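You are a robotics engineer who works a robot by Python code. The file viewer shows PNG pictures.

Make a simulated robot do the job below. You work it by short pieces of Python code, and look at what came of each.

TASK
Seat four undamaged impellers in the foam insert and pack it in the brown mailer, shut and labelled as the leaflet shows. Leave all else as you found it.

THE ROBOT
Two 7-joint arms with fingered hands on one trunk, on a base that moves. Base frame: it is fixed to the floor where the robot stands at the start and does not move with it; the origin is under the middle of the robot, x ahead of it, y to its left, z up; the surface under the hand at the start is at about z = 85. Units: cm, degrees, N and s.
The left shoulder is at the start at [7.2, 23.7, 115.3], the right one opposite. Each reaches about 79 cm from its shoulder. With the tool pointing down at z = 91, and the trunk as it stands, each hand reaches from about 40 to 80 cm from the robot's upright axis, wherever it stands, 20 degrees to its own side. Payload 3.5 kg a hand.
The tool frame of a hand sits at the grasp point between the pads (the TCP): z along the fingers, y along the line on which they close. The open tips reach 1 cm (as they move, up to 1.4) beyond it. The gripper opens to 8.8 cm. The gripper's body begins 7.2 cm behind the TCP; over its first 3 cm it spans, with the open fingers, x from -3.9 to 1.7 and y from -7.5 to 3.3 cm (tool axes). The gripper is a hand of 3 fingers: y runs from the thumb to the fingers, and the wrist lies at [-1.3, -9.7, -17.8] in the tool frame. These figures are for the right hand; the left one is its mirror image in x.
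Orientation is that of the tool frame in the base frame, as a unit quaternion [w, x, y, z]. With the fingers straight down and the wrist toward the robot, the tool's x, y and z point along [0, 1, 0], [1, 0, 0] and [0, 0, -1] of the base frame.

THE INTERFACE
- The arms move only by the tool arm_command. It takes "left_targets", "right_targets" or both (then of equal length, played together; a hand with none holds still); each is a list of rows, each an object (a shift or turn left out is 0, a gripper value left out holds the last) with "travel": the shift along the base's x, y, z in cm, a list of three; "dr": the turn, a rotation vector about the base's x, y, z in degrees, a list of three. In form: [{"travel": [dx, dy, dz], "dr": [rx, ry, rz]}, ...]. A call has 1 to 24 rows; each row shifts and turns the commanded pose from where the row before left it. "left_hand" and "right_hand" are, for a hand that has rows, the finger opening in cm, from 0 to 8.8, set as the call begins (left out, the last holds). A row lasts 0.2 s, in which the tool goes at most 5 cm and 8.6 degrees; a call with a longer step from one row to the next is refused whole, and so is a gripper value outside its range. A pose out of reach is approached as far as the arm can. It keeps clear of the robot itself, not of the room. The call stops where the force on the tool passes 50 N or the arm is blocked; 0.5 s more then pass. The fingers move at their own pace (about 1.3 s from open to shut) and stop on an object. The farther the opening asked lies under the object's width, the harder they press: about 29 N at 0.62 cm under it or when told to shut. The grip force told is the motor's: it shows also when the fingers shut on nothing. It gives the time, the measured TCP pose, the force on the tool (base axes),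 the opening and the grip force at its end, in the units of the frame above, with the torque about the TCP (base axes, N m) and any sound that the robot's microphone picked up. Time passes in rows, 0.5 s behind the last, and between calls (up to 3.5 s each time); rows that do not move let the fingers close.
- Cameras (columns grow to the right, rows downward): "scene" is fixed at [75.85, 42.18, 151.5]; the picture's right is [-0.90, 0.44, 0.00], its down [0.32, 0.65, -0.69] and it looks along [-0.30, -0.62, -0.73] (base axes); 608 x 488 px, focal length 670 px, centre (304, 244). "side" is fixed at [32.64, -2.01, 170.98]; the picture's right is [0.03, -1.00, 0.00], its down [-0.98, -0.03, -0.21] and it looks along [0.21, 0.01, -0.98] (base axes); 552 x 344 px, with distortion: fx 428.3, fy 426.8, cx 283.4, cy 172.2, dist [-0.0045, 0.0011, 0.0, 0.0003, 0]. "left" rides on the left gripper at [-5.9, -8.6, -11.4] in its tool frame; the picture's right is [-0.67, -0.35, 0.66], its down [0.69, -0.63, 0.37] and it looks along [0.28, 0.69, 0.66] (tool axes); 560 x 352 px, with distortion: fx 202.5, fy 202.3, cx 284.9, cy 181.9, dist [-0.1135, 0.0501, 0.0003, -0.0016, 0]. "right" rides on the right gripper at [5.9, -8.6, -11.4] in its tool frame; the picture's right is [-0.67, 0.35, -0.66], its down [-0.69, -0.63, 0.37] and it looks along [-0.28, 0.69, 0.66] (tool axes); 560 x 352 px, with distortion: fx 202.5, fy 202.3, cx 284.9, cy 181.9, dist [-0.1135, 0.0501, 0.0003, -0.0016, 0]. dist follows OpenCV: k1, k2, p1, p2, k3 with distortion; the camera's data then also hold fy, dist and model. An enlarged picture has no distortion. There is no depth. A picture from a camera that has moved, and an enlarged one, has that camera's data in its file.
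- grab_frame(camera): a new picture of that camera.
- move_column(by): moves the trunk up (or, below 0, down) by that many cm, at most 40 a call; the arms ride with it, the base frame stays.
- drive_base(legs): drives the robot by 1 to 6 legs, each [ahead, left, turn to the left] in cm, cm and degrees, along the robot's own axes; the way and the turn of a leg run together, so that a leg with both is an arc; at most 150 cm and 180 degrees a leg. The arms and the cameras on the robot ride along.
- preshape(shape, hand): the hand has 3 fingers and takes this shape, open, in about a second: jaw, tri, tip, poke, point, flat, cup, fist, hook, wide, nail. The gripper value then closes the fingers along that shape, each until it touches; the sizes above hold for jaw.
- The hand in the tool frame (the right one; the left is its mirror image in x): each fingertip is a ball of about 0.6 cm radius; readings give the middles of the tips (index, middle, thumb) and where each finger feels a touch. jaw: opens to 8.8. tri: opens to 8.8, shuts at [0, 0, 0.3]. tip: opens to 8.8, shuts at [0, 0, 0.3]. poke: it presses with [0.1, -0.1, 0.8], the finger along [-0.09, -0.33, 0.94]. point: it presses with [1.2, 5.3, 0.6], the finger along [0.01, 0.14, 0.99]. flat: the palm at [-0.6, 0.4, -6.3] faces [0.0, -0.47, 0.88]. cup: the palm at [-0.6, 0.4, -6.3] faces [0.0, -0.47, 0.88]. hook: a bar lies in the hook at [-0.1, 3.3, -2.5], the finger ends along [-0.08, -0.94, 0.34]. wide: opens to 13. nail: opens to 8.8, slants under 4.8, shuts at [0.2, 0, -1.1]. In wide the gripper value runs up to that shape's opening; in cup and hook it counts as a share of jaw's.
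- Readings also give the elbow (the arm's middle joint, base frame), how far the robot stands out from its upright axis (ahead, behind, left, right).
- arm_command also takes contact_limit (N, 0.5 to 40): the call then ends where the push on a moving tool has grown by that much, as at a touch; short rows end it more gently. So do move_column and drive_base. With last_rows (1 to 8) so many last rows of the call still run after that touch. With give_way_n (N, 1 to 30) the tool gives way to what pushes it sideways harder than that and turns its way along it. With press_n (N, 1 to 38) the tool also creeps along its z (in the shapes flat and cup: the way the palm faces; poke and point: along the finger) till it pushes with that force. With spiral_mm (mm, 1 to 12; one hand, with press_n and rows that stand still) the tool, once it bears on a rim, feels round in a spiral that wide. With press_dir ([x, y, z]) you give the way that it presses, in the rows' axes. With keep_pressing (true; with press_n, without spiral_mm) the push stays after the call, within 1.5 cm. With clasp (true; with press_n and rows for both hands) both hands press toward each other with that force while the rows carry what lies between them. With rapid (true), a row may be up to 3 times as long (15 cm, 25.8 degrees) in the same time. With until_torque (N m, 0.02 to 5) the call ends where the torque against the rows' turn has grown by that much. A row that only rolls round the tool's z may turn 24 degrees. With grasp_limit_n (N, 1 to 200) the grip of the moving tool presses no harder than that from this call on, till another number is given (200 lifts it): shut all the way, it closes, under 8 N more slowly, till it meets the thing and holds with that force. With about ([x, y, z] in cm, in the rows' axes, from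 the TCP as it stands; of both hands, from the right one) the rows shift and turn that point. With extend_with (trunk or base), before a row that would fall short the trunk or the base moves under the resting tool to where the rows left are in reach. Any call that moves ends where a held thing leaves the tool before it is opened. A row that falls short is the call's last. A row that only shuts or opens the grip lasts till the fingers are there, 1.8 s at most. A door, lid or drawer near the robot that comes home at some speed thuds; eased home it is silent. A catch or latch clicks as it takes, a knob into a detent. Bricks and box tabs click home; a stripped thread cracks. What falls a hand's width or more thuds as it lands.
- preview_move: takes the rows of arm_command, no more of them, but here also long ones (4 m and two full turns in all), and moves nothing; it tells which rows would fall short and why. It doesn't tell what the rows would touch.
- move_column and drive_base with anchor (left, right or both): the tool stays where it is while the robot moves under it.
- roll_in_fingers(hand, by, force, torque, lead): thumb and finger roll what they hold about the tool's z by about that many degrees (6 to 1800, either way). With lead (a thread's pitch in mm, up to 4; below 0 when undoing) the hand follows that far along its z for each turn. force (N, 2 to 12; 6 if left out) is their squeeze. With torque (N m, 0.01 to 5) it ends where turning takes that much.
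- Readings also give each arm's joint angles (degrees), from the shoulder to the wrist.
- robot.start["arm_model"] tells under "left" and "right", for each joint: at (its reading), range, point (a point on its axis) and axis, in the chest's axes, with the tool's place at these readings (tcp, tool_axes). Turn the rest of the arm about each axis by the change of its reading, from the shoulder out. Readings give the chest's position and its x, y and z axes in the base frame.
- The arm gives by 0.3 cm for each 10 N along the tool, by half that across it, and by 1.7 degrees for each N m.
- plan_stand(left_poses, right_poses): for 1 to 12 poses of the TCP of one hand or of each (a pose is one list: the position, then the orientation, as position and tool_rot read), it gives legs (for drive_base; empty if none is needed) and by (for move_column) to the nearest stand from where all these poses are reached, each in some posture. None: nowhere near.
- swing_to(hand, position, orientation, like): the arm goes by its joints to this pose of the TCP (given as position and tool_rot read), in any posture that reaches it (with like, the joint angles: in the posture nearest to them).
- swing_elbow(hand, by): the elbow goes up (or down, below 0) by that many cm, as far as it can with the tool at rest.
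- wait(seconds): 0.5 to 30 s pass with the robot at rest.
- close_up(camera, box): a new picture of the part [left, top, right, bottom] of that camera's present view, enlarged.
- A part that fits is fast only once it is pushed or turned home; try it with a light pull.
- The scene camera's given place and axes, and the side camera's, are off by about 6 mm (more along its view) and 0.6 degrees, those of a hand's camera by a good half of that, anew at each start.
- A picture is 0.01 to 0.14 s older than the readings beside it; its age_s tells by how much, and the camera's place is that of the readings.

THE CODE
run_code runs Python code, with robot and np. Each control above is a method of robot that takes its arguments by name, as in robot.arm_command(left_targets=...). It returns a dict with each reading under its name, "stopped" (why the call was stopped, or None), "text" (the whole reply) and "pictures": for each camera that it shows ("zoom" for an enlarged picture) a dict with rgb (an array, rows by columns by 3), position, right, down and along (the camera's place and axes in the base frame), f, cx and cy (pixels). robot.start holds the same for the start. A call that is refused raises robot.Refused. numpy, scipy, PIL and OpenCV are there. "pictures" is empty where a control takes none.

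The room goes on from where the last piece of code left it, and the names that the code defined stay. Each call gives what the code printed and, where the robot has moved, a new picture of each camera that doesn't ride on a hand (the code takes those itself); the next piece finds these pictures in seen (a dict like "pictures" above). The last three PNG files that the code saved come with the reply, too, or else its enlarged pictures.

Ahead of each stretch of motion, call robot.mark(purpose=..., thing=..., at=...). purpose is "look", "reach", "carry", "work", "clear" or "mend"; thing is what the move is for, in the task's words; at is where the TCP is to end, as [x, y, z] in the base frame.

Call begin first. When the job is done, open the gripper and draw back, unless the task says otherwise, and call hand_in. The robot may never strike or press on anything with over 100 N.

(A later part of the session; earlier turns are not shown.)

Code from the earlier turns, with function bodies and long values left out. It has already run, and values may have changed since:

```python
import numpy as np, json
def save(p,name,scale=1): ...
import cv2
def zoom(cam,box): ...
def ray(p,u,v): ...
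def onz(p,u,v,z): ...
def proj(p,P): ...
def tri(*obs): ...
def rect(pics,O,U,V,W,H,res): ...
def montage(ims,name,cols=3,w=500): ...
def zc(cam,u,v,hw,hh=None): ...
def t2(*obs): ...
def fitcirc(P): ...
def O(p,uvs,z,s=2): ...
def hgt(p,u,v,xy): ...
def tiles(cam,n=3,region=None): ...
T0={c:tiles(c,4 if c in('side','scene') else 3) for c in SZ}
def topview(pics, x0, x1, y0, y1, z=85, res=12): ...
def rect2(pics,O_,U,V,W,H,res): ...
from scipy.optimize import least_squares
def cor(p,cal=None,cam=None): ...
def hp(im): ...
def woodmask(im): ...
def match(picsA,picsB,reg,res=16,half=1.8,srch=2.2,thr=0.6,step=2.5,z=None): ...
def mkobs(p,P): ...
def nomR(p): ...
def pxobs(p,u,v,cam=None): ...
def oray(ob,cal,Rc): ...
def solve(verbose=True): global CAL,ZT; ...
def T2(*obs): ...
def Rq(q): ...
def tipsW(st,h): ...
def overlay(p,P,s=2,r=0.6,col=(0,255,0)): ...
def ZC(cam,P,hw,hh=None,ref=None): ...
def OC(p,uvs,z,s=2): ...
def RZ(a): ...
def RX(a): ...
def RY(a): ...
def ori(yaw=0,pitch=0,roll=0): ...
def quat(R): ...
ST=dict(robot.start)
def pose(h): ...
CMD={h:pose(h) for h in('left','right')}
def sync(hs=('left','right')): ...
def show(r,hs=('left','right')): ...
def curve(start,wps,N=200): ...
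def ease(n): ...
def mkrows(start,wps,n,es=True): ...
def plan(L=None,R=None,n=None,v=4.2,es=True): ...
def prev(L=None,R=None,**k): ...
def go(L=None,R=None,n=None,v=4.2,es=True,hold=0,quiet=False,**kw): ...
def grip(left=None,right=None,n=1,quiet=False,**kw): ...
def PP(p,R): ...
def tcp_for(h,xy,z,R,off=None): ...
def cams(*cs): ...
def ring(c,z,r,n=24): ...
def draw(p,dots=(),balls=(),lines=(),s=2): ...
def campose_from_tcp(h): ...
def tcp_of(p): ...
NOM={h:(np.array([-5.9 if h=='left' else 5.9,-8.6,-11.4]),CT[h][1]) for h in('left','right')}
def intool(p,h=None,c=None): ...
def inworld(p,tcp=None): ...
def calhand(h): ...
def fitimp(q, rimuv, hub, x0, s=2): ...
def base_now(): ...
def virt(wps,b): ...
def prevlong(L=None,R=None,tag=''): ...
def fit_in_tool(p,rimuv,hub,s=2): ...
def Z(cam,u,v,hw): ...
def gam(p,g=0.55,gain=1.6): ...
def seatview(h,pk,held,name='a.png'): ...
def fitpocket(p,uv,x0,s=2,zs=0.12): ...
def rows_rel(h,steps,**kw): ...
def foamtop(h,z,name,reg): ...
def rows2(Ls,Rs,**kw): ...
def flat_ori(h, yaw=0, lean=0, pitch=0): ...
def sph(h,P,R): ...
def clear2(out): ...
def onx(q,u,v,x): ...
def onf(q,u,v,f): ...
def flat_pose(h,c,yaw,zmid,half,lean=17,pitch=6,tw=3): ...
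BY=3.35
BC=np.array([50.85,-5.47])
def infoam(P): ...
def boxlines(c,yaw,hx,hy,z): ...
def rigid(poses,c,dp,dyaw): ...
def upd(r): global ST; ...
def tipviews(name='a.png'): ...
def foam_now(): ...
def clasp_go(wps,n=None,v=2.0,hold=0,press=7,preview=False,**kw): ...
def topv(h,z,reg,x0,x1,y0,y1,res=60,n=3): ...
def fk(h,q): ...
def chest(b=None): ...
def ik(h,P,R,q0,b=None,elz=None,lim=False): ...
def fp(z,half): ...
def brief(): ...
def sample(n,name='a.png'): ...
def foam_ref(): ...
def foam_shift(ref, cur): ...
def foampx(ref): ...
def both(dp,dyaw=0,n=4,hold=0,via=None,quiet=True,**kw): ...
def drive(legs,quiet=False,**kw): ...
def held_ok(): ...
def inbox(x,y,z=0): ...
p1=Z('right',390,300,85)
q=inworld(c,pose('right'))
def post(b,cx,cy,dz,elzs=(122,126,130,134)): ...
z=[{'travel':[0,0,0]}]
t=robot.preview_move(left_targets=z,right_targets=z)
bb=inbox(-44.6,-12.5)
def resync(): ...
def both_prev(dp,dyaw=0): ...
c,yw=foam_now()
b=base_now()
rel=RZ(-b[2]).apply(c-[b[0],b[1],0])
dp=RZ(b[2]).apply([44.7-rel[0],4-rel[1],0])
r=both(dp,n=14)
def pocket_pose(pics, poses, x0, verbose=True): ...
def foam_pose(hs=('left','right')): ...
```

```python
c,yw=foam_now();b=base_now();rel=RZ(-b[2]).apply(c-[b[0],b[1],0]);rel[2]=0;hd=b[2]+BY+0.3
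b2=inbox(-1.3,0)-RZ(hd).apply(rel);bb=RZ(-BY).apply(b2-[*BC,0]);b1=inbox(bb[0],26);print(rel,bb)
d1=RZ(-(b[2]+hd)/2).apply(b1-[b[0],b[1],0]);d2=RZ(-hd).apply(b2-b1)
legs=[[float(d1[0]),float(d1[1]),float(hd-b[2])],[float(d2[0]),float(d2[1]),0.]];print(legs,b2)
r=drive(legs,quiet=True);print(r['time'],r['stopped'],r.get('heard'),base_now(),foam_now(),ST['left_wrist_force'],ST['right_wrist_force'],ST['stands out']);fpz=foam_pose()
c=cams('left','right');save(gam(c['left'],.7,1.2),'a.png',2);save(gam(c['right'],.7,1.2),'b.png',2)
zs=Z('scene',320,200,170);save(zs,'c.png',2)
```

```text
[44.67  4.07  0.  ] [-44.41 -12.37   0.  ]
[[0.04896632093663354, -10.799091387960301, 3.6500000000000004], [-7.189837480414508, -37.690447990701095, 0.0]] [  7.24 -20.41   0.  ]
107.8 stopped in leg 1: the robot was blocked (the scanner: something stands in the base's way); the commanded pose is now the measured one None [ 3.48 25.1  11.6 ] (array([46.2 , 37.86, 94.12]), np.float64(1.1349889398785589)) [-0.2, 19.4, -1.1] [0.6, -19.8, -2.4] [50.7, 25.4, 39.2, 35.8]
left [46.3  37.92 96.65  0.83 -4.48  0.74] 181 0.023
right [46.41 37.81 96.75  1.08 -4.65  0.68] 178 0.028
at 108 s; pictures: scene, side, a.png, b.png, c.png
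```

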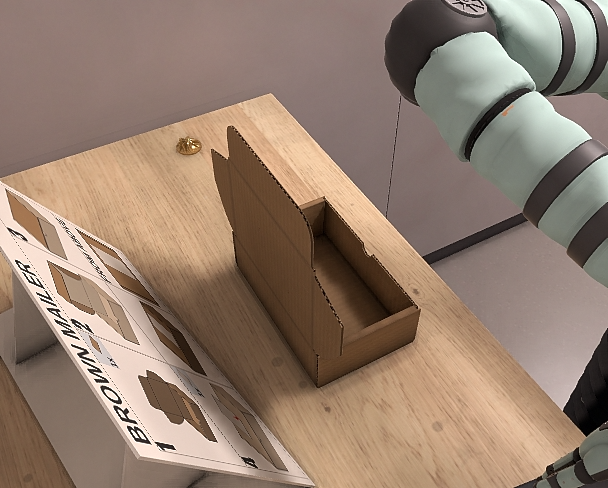

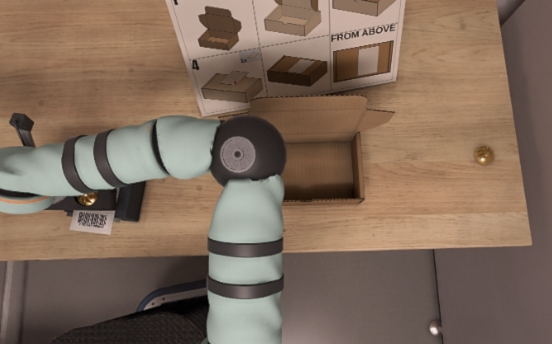

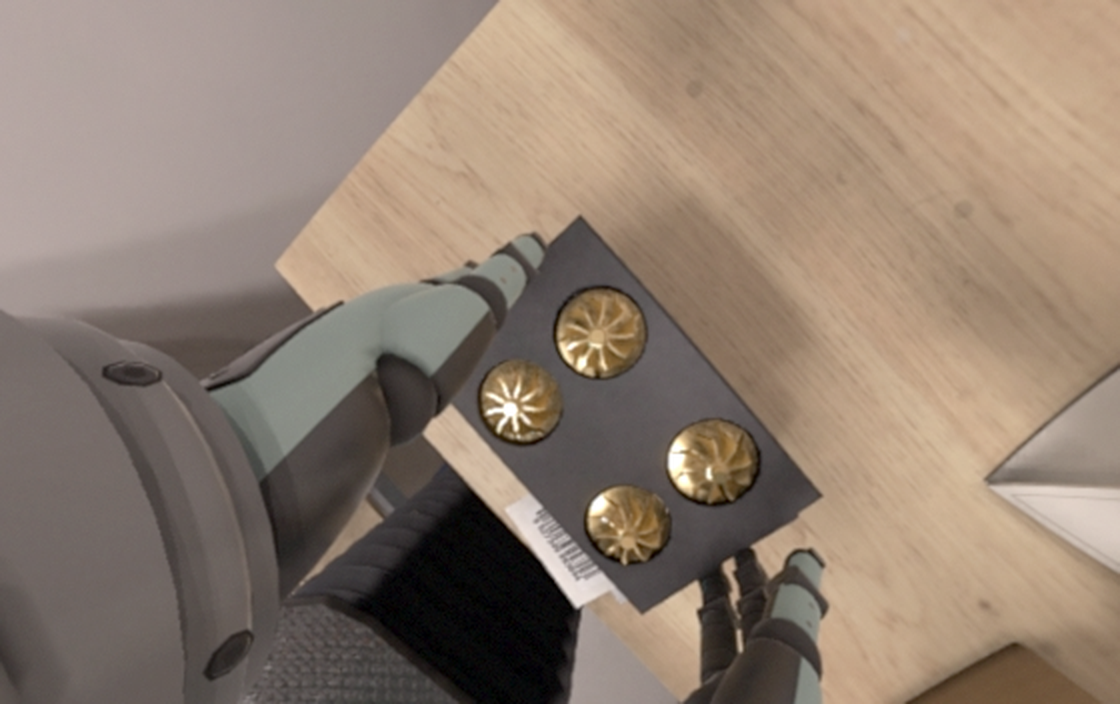

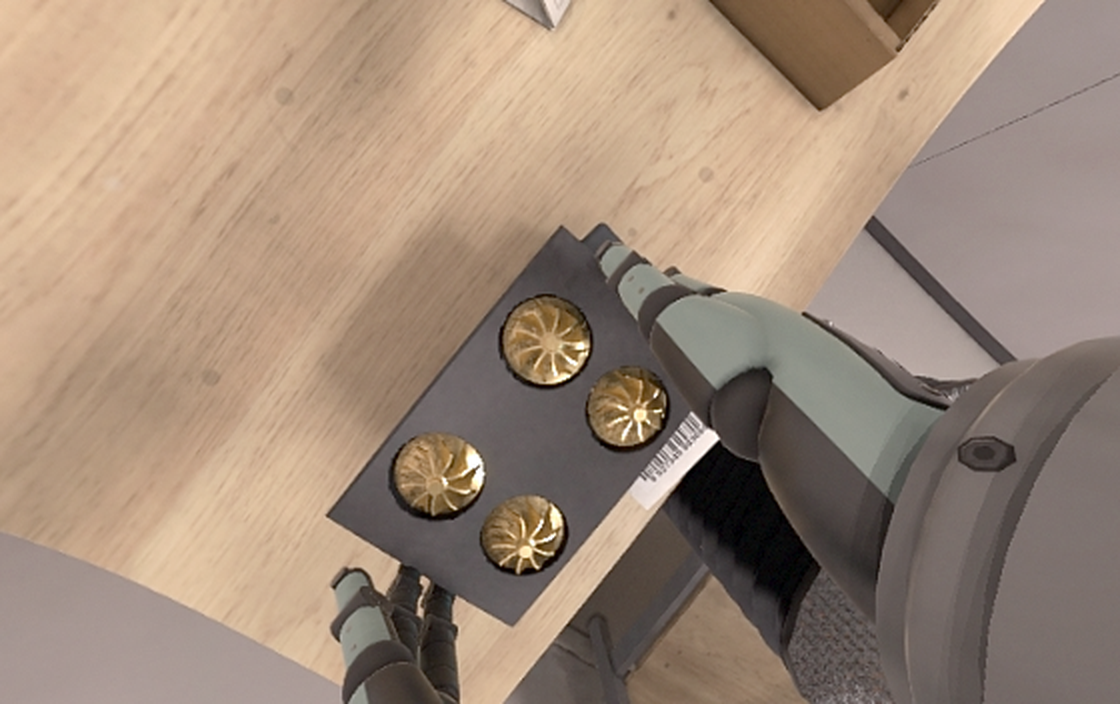

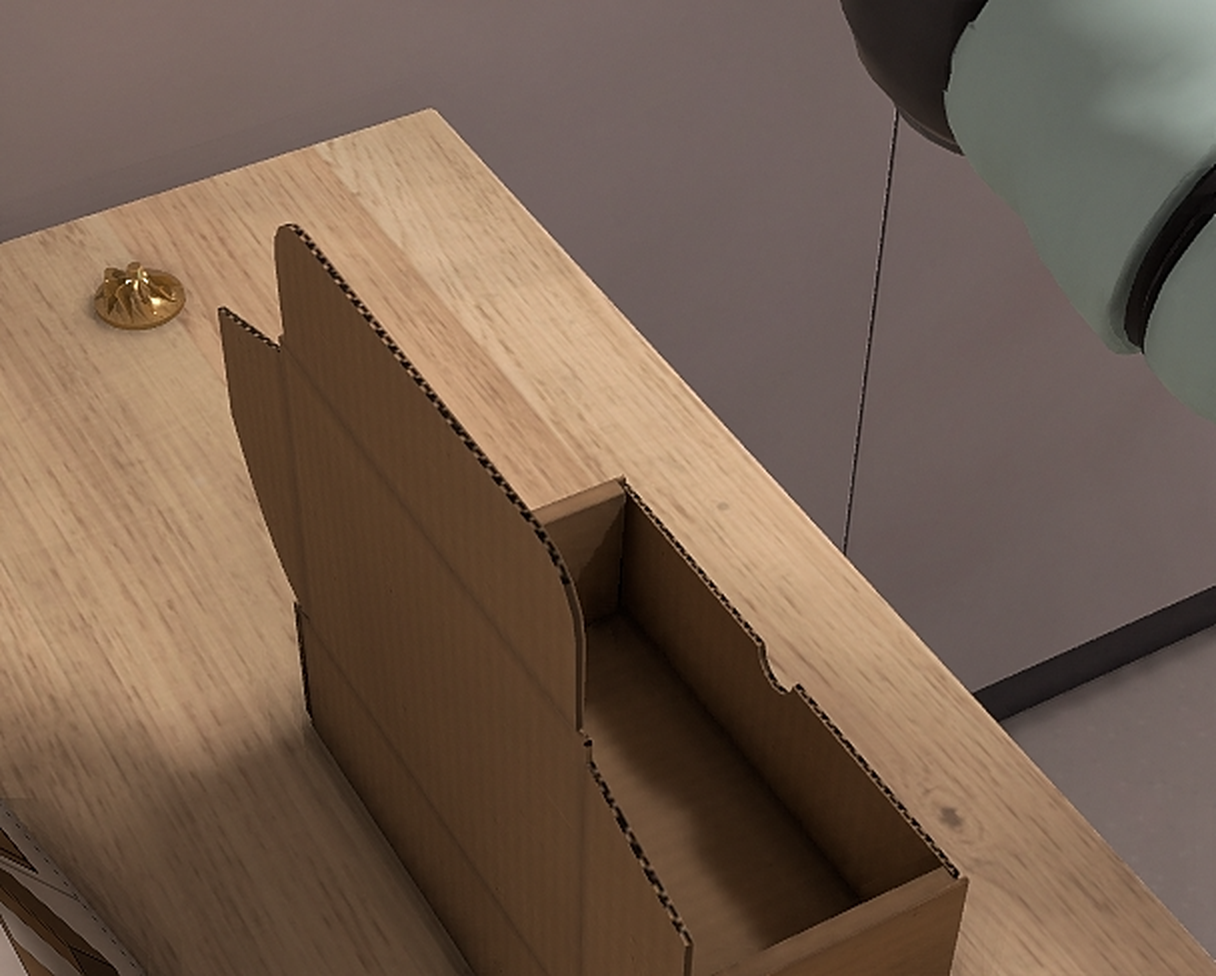

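```python
q1=q;q1z=inworld(p1,(np.array([55.77,37.4,100.14]),Rq([-0.378,0.922,-0.023,0.084])))
p5=Z('right',330,305,75);q5=inworld(p5,pose('right'));p6=Z('left',200,255,45);q6=inworld(p6,pose('left'))
save(gam(p5,.6,2.0),'a.png',2);save(gam(p6,.6,2.0),'b.png',2);save(gam(p1,.6,2.0),'c.png',2)
print(q1z['position'],q5['position'],q6['position'])
```

```text
[ 59.7   35.1  114.96] [ 50.33  34.14 114.93] [ 49.63  41.48 114.91]
at 108 s; pictures: a.png, b.png, c.png
```

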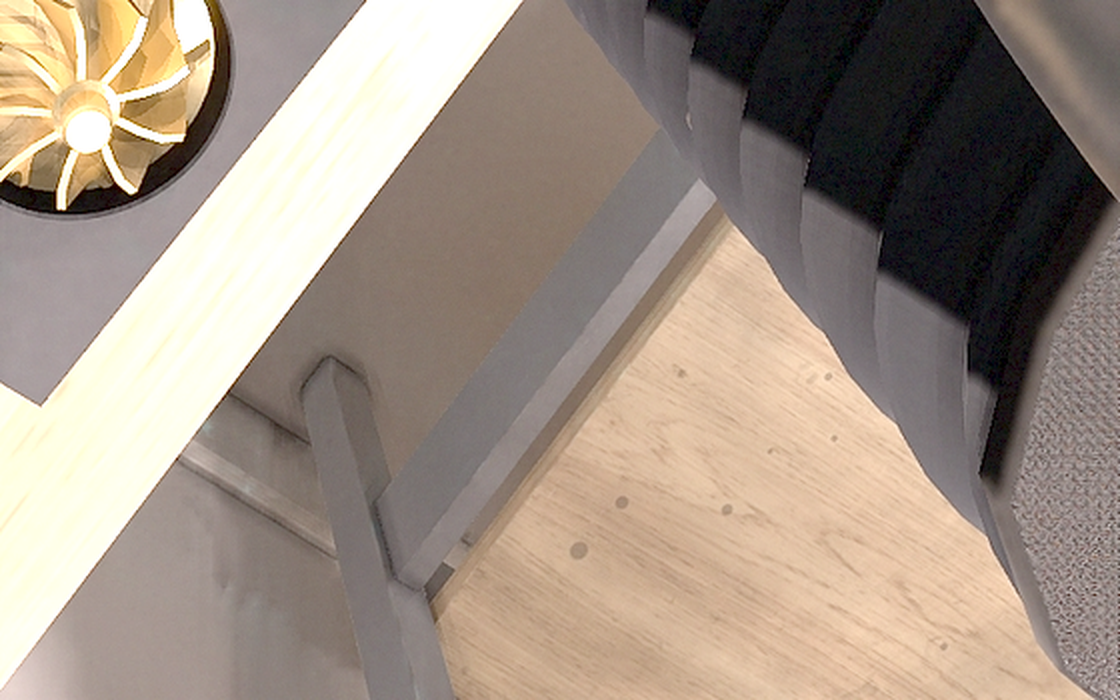

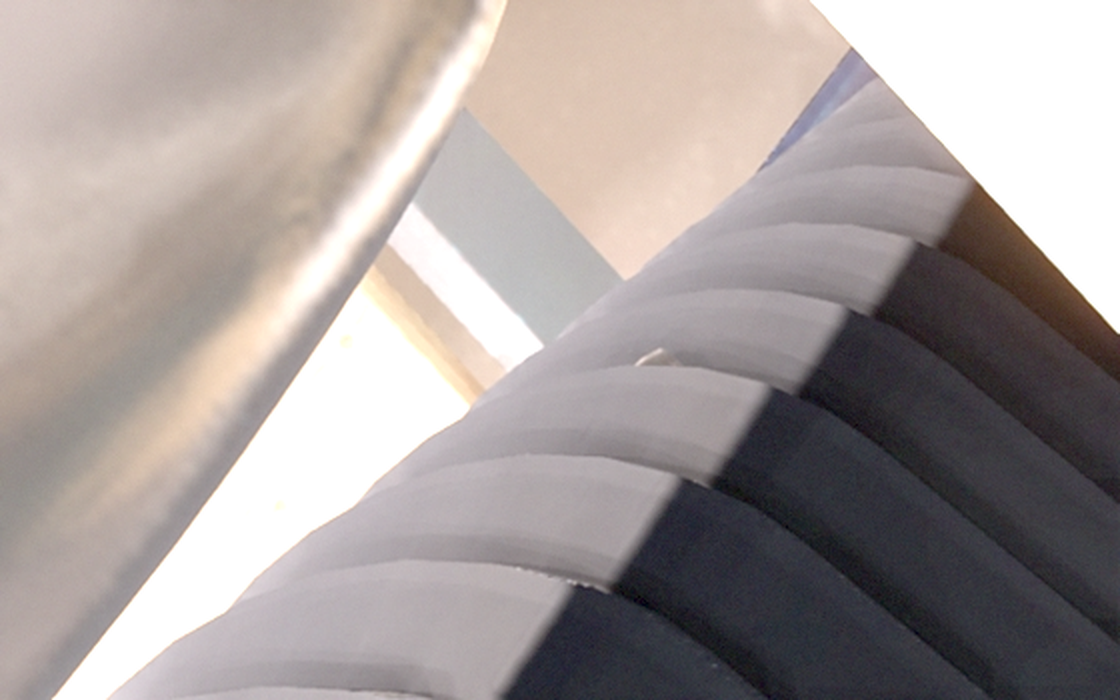

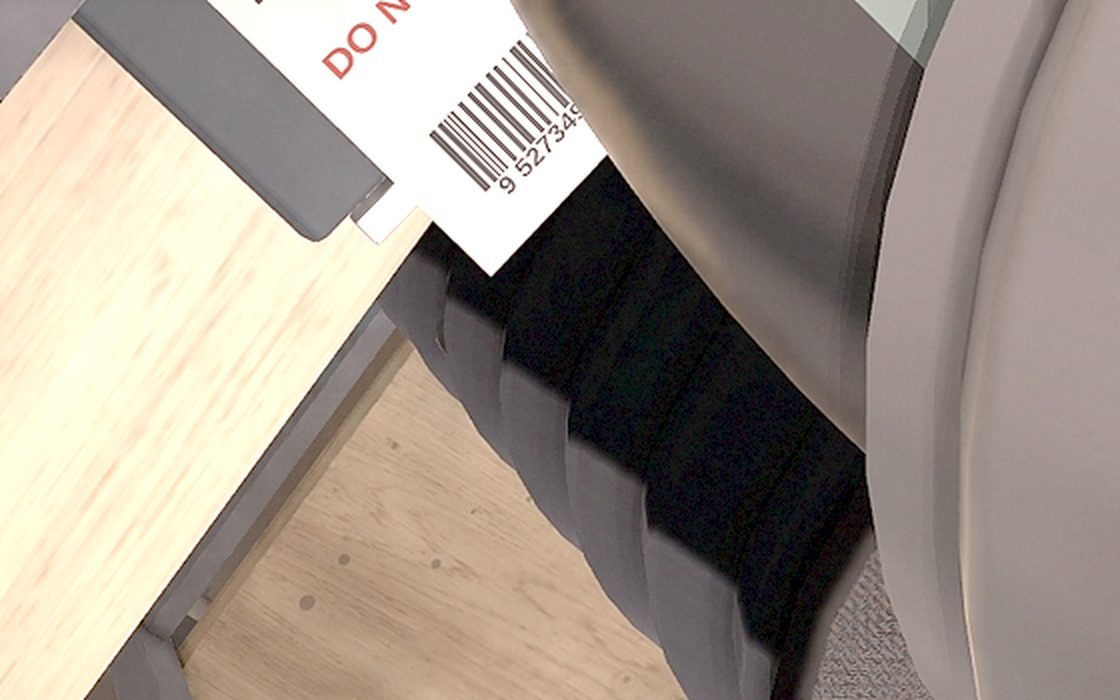

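```python
foot=onz(q5,330/2,357/2,0);print('foot',foot,onz(q5,302/2,388/2,0),onz(q5,368/2,385/2,0))
print('knot',tri((q5,579/2,551/2),(q1z,307/2,603/2)),tri((q5,622/2,502/2),(q1z,344/2,560/2)),tri((q5,681/2,373/2),(q1z,394/2,444/2)))
# rail: bottom front edge from post junction to its last visible point
o,d=ray(q5,378/2,498/2);t=(foot[0]-o[0])/d[0];J=o+d*t;print('junction',J)
for zz in(J[2],20,30):
    print(zz,[onz(q5,u/2,v/2,zz) for u,v in[(378,498),(520,310),(658,130)]],[onz(q6,u/2,v/2,zz) for u,v in[(466,108),(622,280)]])
o,d=ray(q5,398/2,578/2);t=(foot[0]-o[0])/d[0];J2=o+d*t;print('top junction',J2,[onz(q5,u/2,v/2,J2[2]) for u,v in[(398,578),(698,178)]])
```

```text
foot [-26.12  88.63   0.  ] [-25.97  92.48  -0.  ] [-30.9   88.64   0.  ]
knot (array([-39.14,  79.28,  21.02]), [0.08, 0.08]) (array([-39.19,  74.16,  21.13]), [0.05, 0.05]) (array([-36.38,  63.42,  20.52]), [0.11, 0.11])
junction [-26.12  87.52  16.79]
16.78607044624772 [array([-26.12,  87.52,  16.79]), array([-25.02,  68.59,  16.79]), array([-24.12,  50.37,  16.79])] [array([-24.22,  54.14,  16.79]), array([-23.77,  43.08,  16.79])]
20 [array([-23.61,  85.77,  20.  ]), array([-22.56,  67.47,  20.  ]), array([-21.68,  49.84,  20.  ])] [array([-21.8 ,  53.73,  20.  ]), array([-21.36,  43.03,  20.  ])]
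30 [array([-15.82,  80.33,  30.  ]), array([-14.88,  63.95,  30.  ]), array([-14.09,  48.18,  30.  ])] [array([-14.28,  52.44,  30.  ]), array([-13.88,  42.87,  30.  ])]
top junction [-26.12  87.65  23.91] [array([-26.12,  87.65,  23.91]), array([-23.81,  50.11,  23.91])]
at 108 s; pictures: none, as the robot has not moved
```

```python
def legs_to(path):
    b=base_now();out=[]
    for p,hd in path:
        d=RZ(-(b[2]+hd)/2).apply([p[0]-b[0],p[1]-b[1],0]);out.append([float(d[0]),float(d[1]),float(hd-b[2])]);b=np.array([p[0],p[1],hd])
    return out
c,yw=foam_now();b=base_now();rel=RZ(-b[2]).apply(c-[b[0],b[1],0]);rel[2]=0;hd=b[2]+BY-0.95
b3=inbox(-1.4,0)-RZ(hd).apply(rel)
legs=legs_to([(inbox(-44.9,22),5.85),(inbox(-45.2,9),5.85),(b3,hd)]);print(legs,b3,hd)
r=drive(legs,quiet=True);print(r['time'],r['stopped'],r.get('heard'),base_now(),foam_now(),ST['left_wrist_force'],ST['right_wrist_force'],ST['stands out']);fpz=foam_pose()
c=cams('left','right');save(gam(c['left'],.7,1.2),'a.png',2);save(gam(c['right'],.7,1.2),'b.png',2)
zs=Z('scene',320,200,170);save(zs,'c.png',2)
```

```text
[[-0.4571491693897275, -11.292670233477384, -5.75], [-0.866766502223926, -12.974541064354552, 0.0], [-1.5380195552165485, -21.00958146185914, 8.15]] [  7.31 -20.09   0.  ] 14.0
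111.8 None None [  6.5  -20.58  13.7 ] (array([49.23, -5.7 , 94.16]), np.float64(3.6318540617017736)) [-1.2, 19.3, -2.0] [0.9, -19.6, -1.7] [50.6, 26.0, 39.1, 35.8]
left [49.29 -5.61 96.65  3.   -4.01  0.9 ] 182 0.02
right [49.47 -5.71 96.76  3.29 -4.42  0.57] 183 0.019
at 112 s; pictures: scene, side, a.png, b.png, c.png
```

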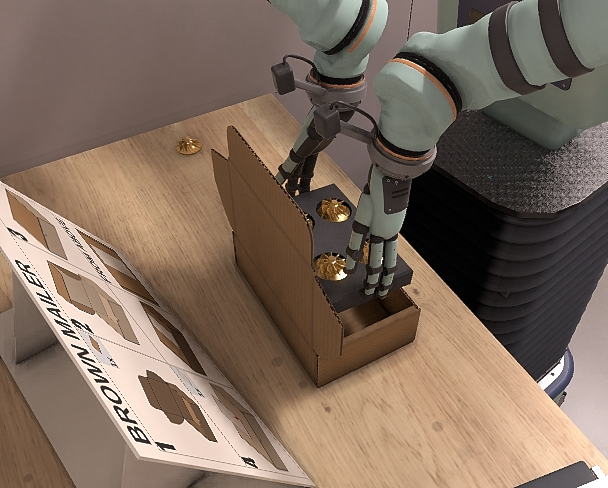

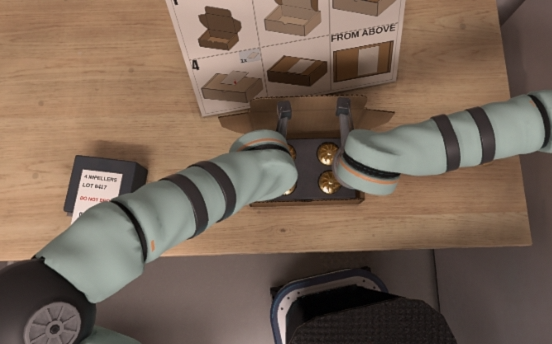

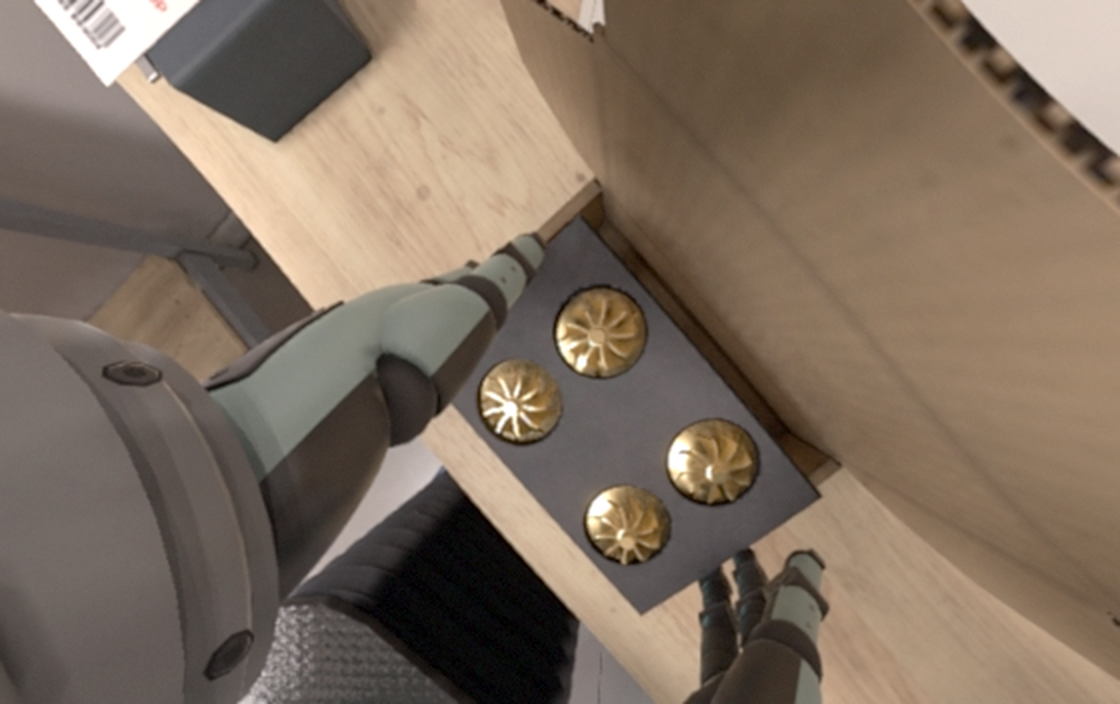

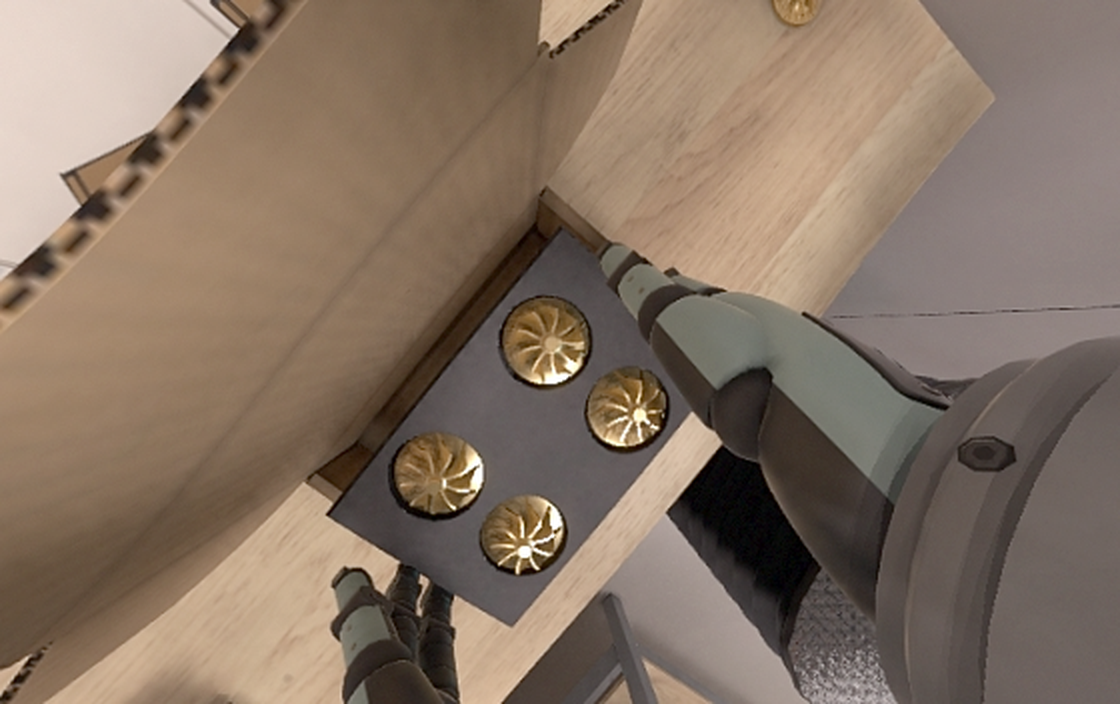

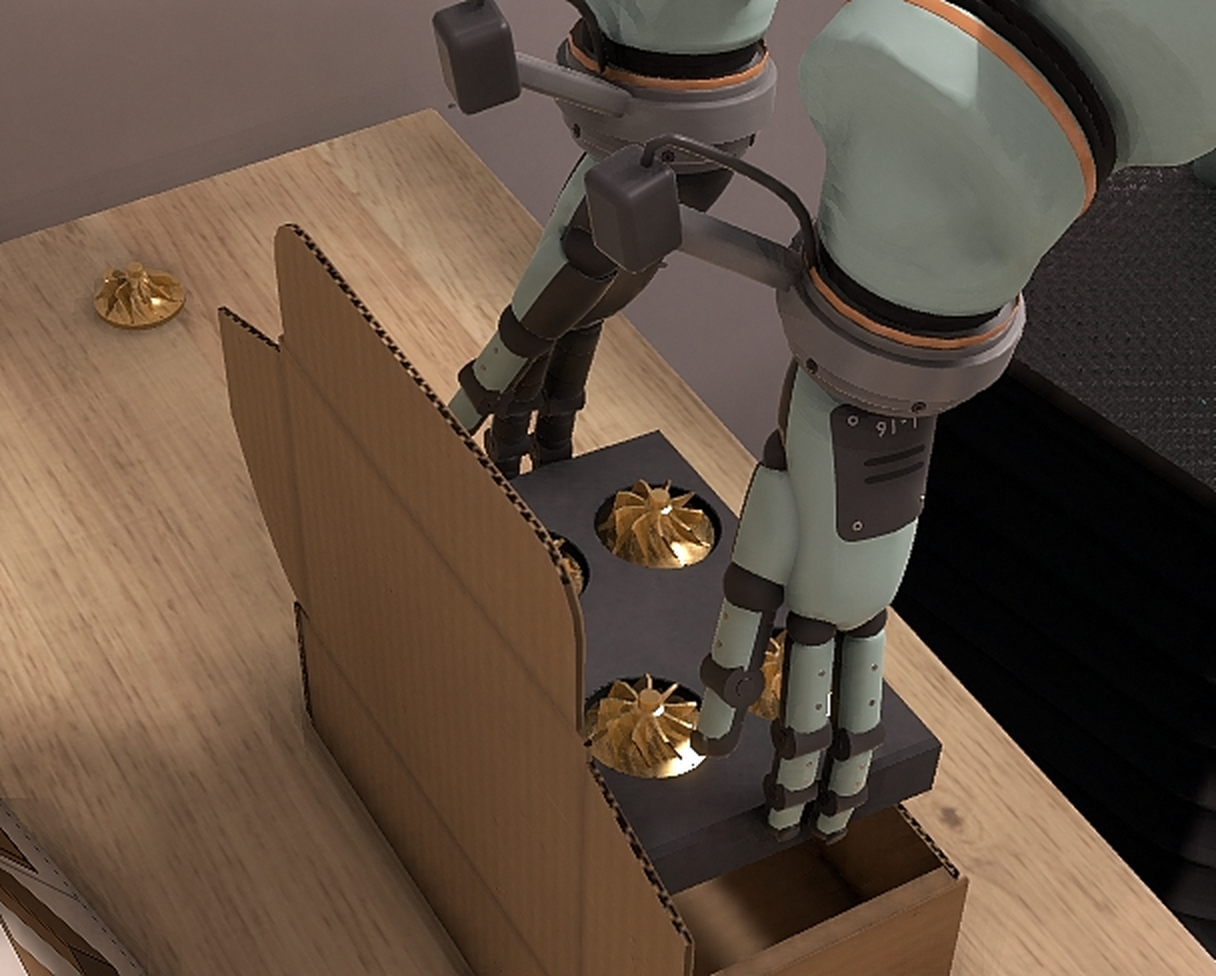

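```python
def boxview(pics,z,res=50,x0=-9,x1=9,y0=-13,y1=13,grid=True):
    im=rect2(pics,inbox(x1,y1,z),RZ(BY).apply([0,-1,0]),RZ(BY).apply([-1,0,0]),y1-y0,x1-x0,res)
    im=gam(im,.6,1.5).astype(np.uint8).copy()
    if grid:
        f=lambda x,y:(int(round((y1-y)*res)),int(round((x1-x)*res)))
        for x in np.arange(-6,6.1,1):
            for y in(-10,10): cv2.circle(im,f(x,y),2,(255,0,0),-1)
        for y in np.arange(-10,10.1,1):
            for x in(-6.4,6.4): cv2.circle(im,f(x,y),2,(255,0,0),-1)
    return im
save(boxview([cor(p) for p in T0['side']],91.68),'a.png')
a=boxview([inworld(p,pose('left')) for p in tiles('left',4,(230,50,460,290))],91.68,x0=2,x1=9)
b_=boxview([inworld(p,pose('right')) for p in tiles('right',4,(110,50,340,290))],91.68,x0=2,x1=9)
save(np.vstack([a,b_]),'b.png')
c,yw=foam_now();out={}
for cam,uv,hw in(('side',(305,165),60),('scene',(355,245),75)):
    p=Z(cam,*uv,hw);q=cor(p);q['cam']='fixed';q['rgb']=gam(p,.7,1.3);x=np.mean([fpz[h][0] for h in fpz],0);Rf=RZ(x[3])*RY(x[4])*RX(x[5])
    top=x[:3]+Rf.apply([[5.22,8.25,0],[5.22,-8.25,0],[-5.22,-8.25,0],[-5.22,8.25,0],[5.22,8.25,0]]);bot=x[:3]+Rf.apply([[5.52,8.55,-2.4],[5.52,-8.55,-2.4],[-5.52,-8.55,-2.4],[-5.52,8.55,-2.4],[5.52,8.55,-2.4]])
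    out[cam]=draw(q,dots=np.vstack([x[:3]+Rf.apply(ring(k,0,2.11)) for k in[[2.575,3.945],[2.575,-3.945],[-2.575,3.945],[-2.575,-3.945]]]),balls=np.vstack([tipsW(ST,'left'),tipsW(ST,'right')]),lines=[top,bot])
montage([out['side'],out['scene']],'c.png',1,1100)
print(RZ(-BY).apply(x[:3]-[*BC,0]),x[3:])
```

```text
[-1.48 -0.1  96.7 ] [ 3.14 -4.21  0.74]
at 112 s; pictures: a.png, b.png, c.png
```

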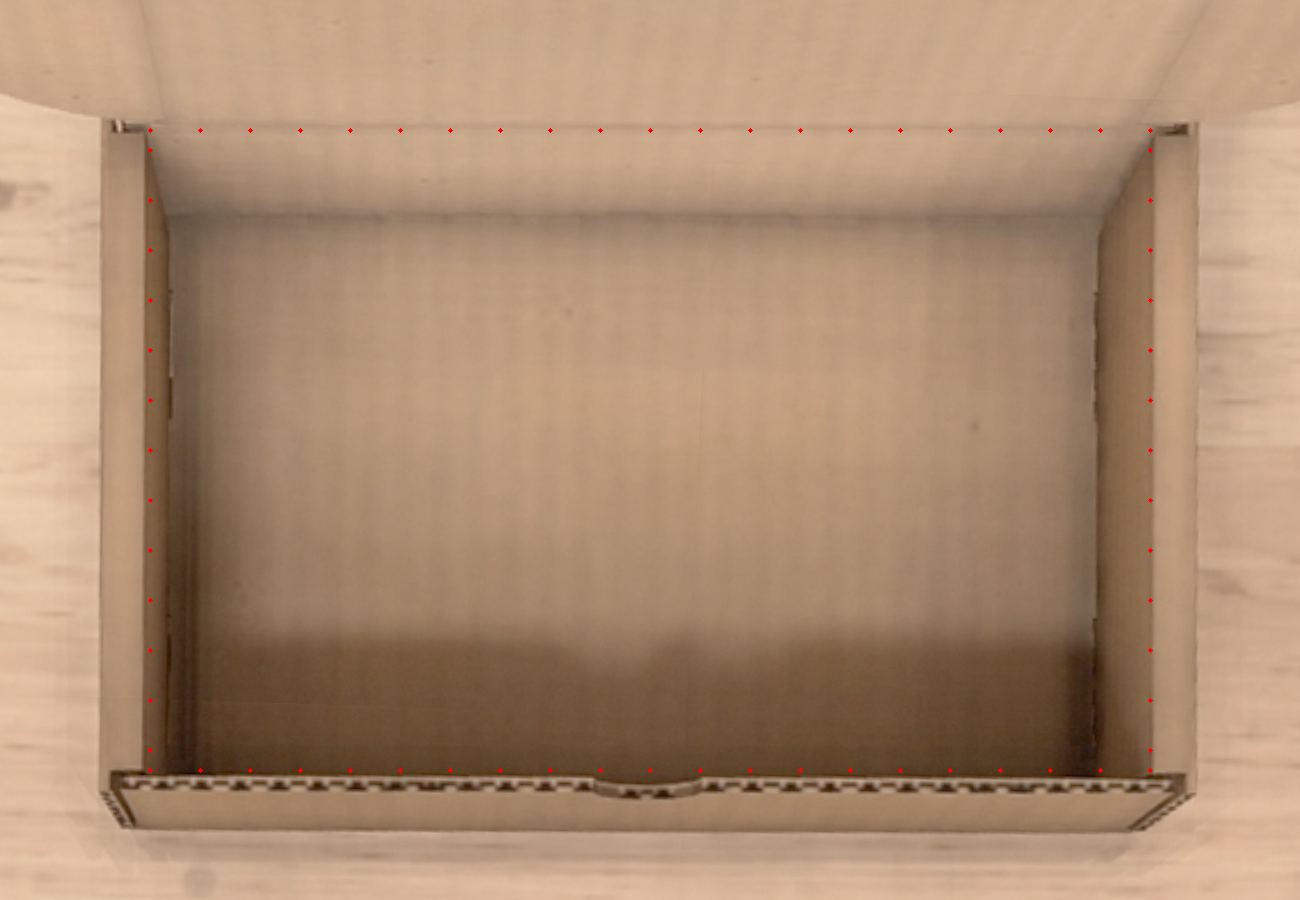

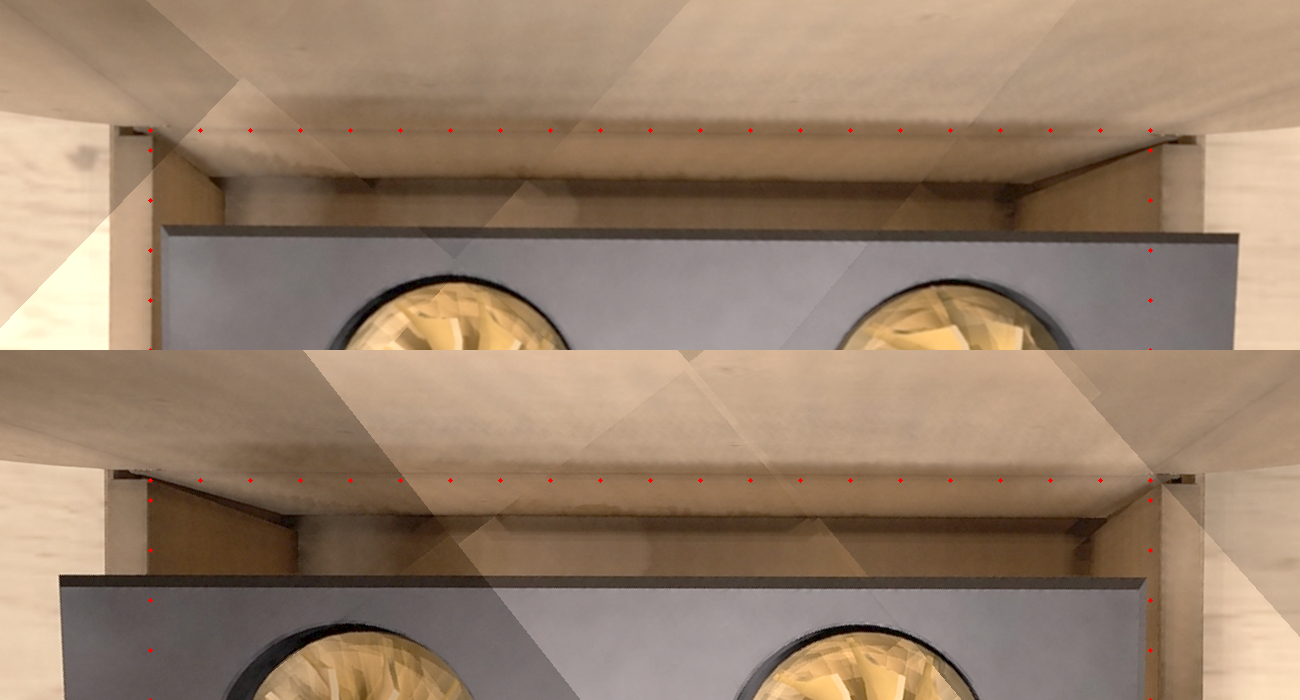

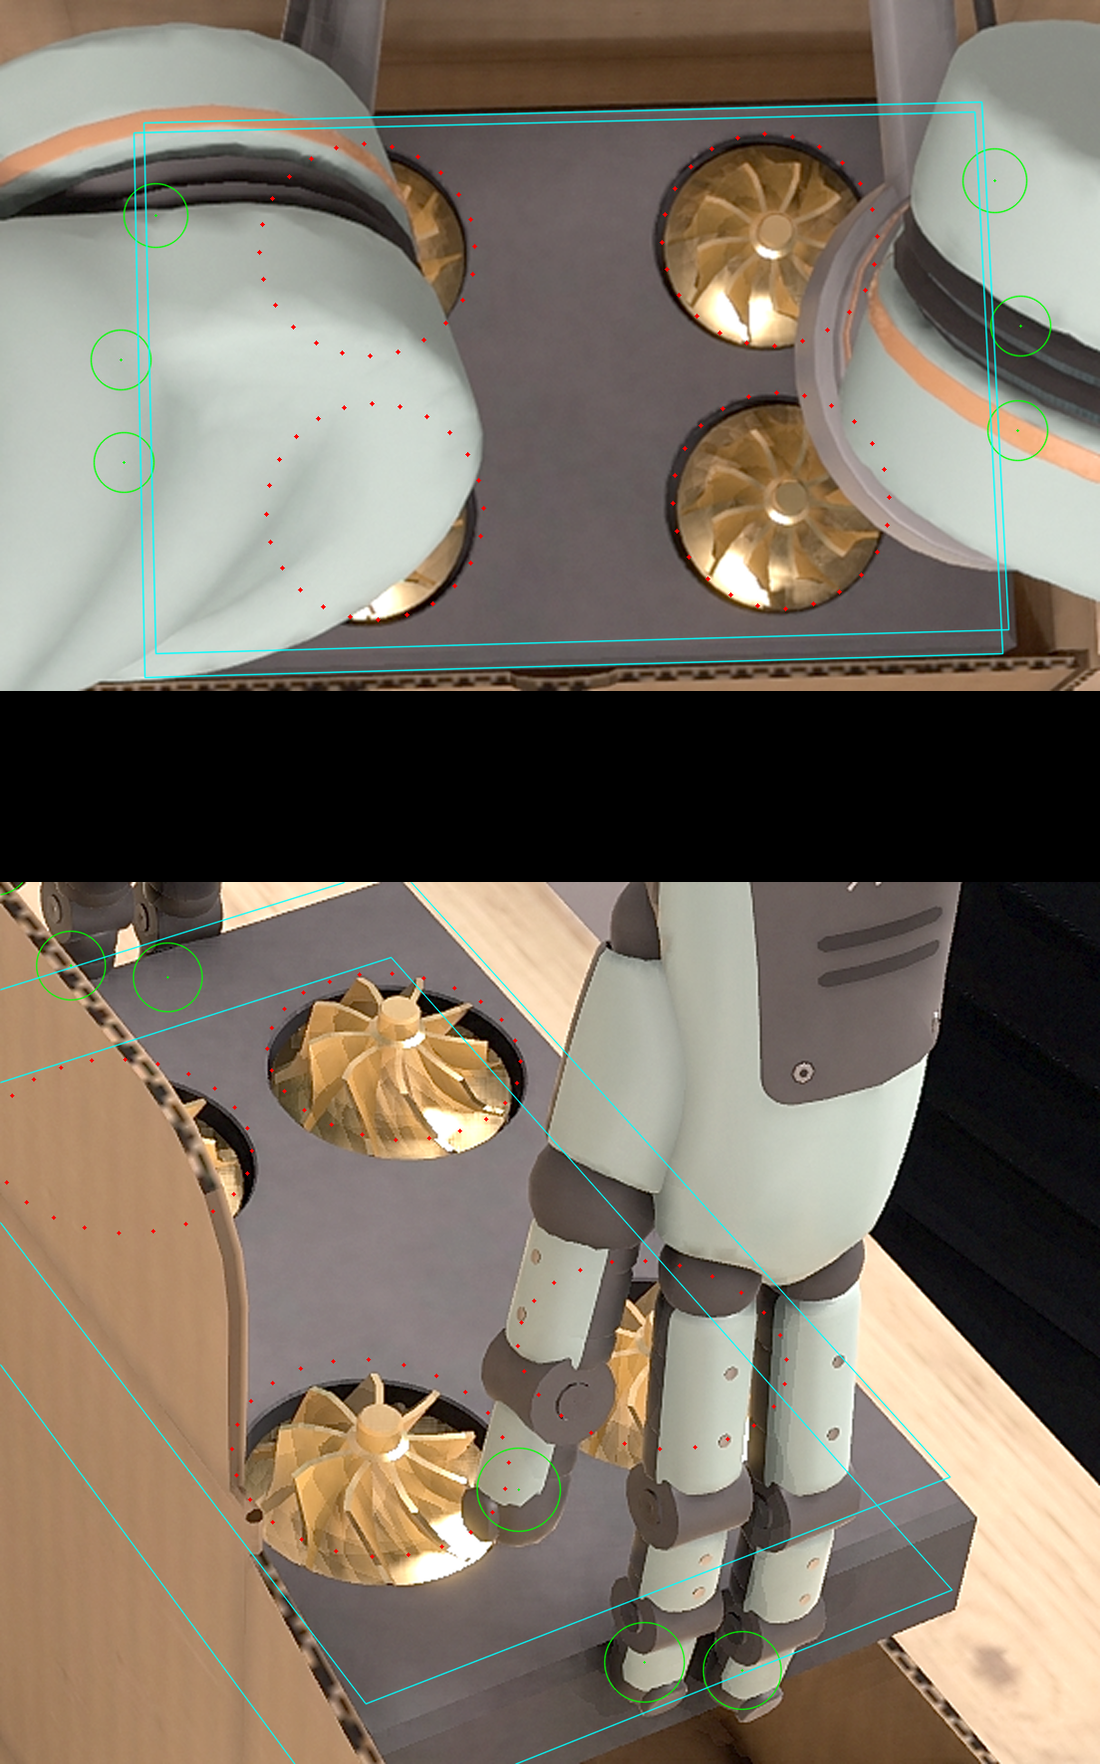

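```python
def tobox(P): return RZ(-BY).apply(np.array(P)-[*BC,0])
pa=Z('side',313,108,45);pb=Z('scene',305,100,50);save(gam(pa,.7,1.4),'a.png',2);save(gam(pb,.7,1.4),'b.png',2)
for h in CMD: print(h,'cam',tobox(pose(h)[0]+pose(h)[1].apply(NOM[h][0])),'tips',tobox(tipsW(ST,h)).ravel())
```

```text
left cam [  1.9    3.58 114.95] tips [ -0.77   8.73  96.08  -2.59   8.78  94.85   1.08   7.81 100.08]
right cam [  2.17  -4.01 114.98] tips [ -0.65  -9.02  96.03  -2.53  -9.02  94.91   1.24  -7.97 100.07]
at 112 s; pictures: a.png, b.png
```

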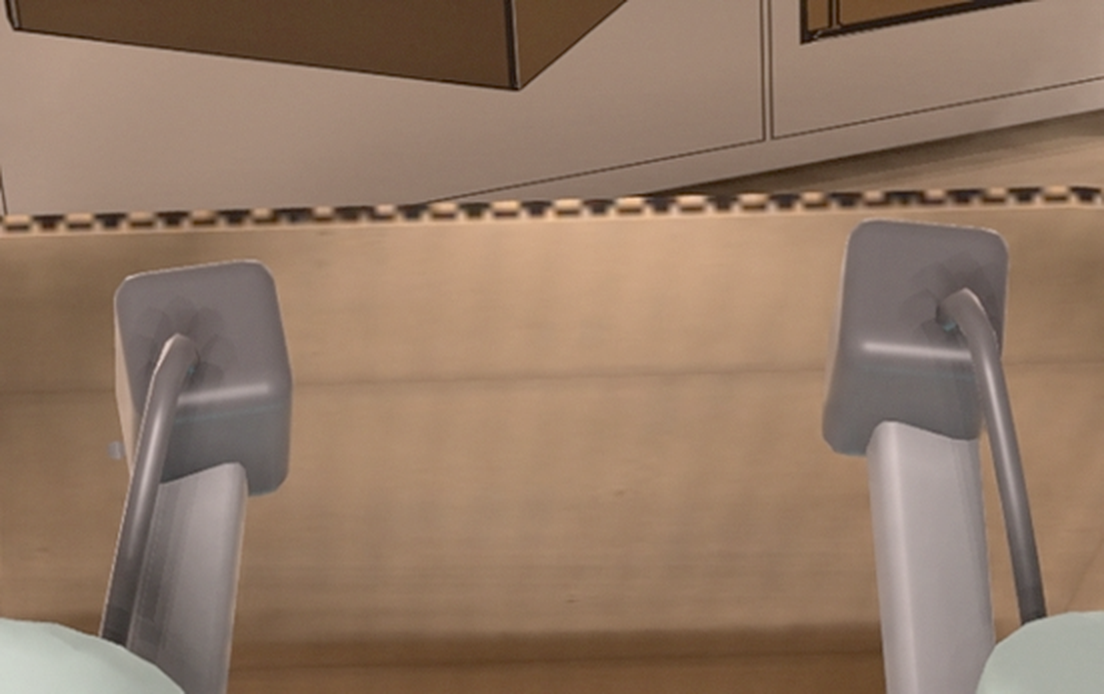

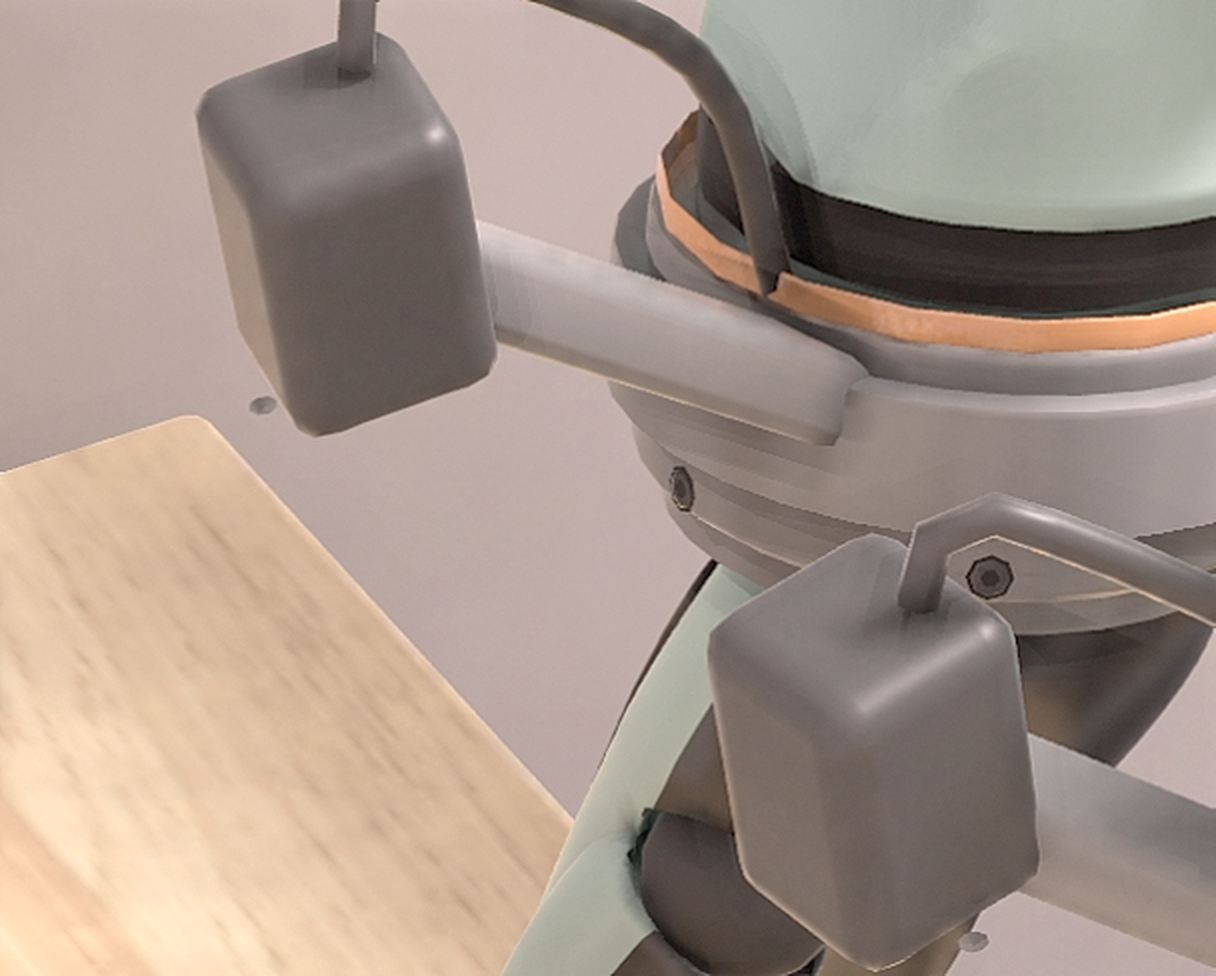

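```python
import inspect
print(CMD)
brief()
```

```text
{'left': (array([ 49.07,  -4.92, 100.11]), Rotation.from_matrix(array([[-0.98,  0.01,  0.19],
                            [-0.13,  0.7 , -0.71],
                            [-0.14, -0.72, -0.68]]))), 'right': (array([ 49.3 ,  -6.57, 100.25]), Rotation.from_matrix(array([[ 0.99,  0.07,  0.13],
                            [-0.04, -0.69,  0.72],
                            [ 0.14, -0.72, -0.68]])))}
   left F [-1.2, 19.3, -2.0] n [-5.7  -5.59 -5.78] touch [6.0, 6.8, None] 0.0 0.0 [48.93, -4.21, 100.12]
   right F [0.9, -19.6, -1.7] n [-5.69 -5.62 -5.59] touch [6.1, 6.3, None] 0.01 0.2 [49.43, -7.19, 100.16]
at 112 s; pictures: none, as the robot has not moved
```

```python
a=ZC('side',inbox(0,0,93),110); b=ZC('scene',inbox(0,0,97),150)
save(a,'a.png');save(b,'b.png')
```

```text
at 112 s; pictures: a.png, b.png
```

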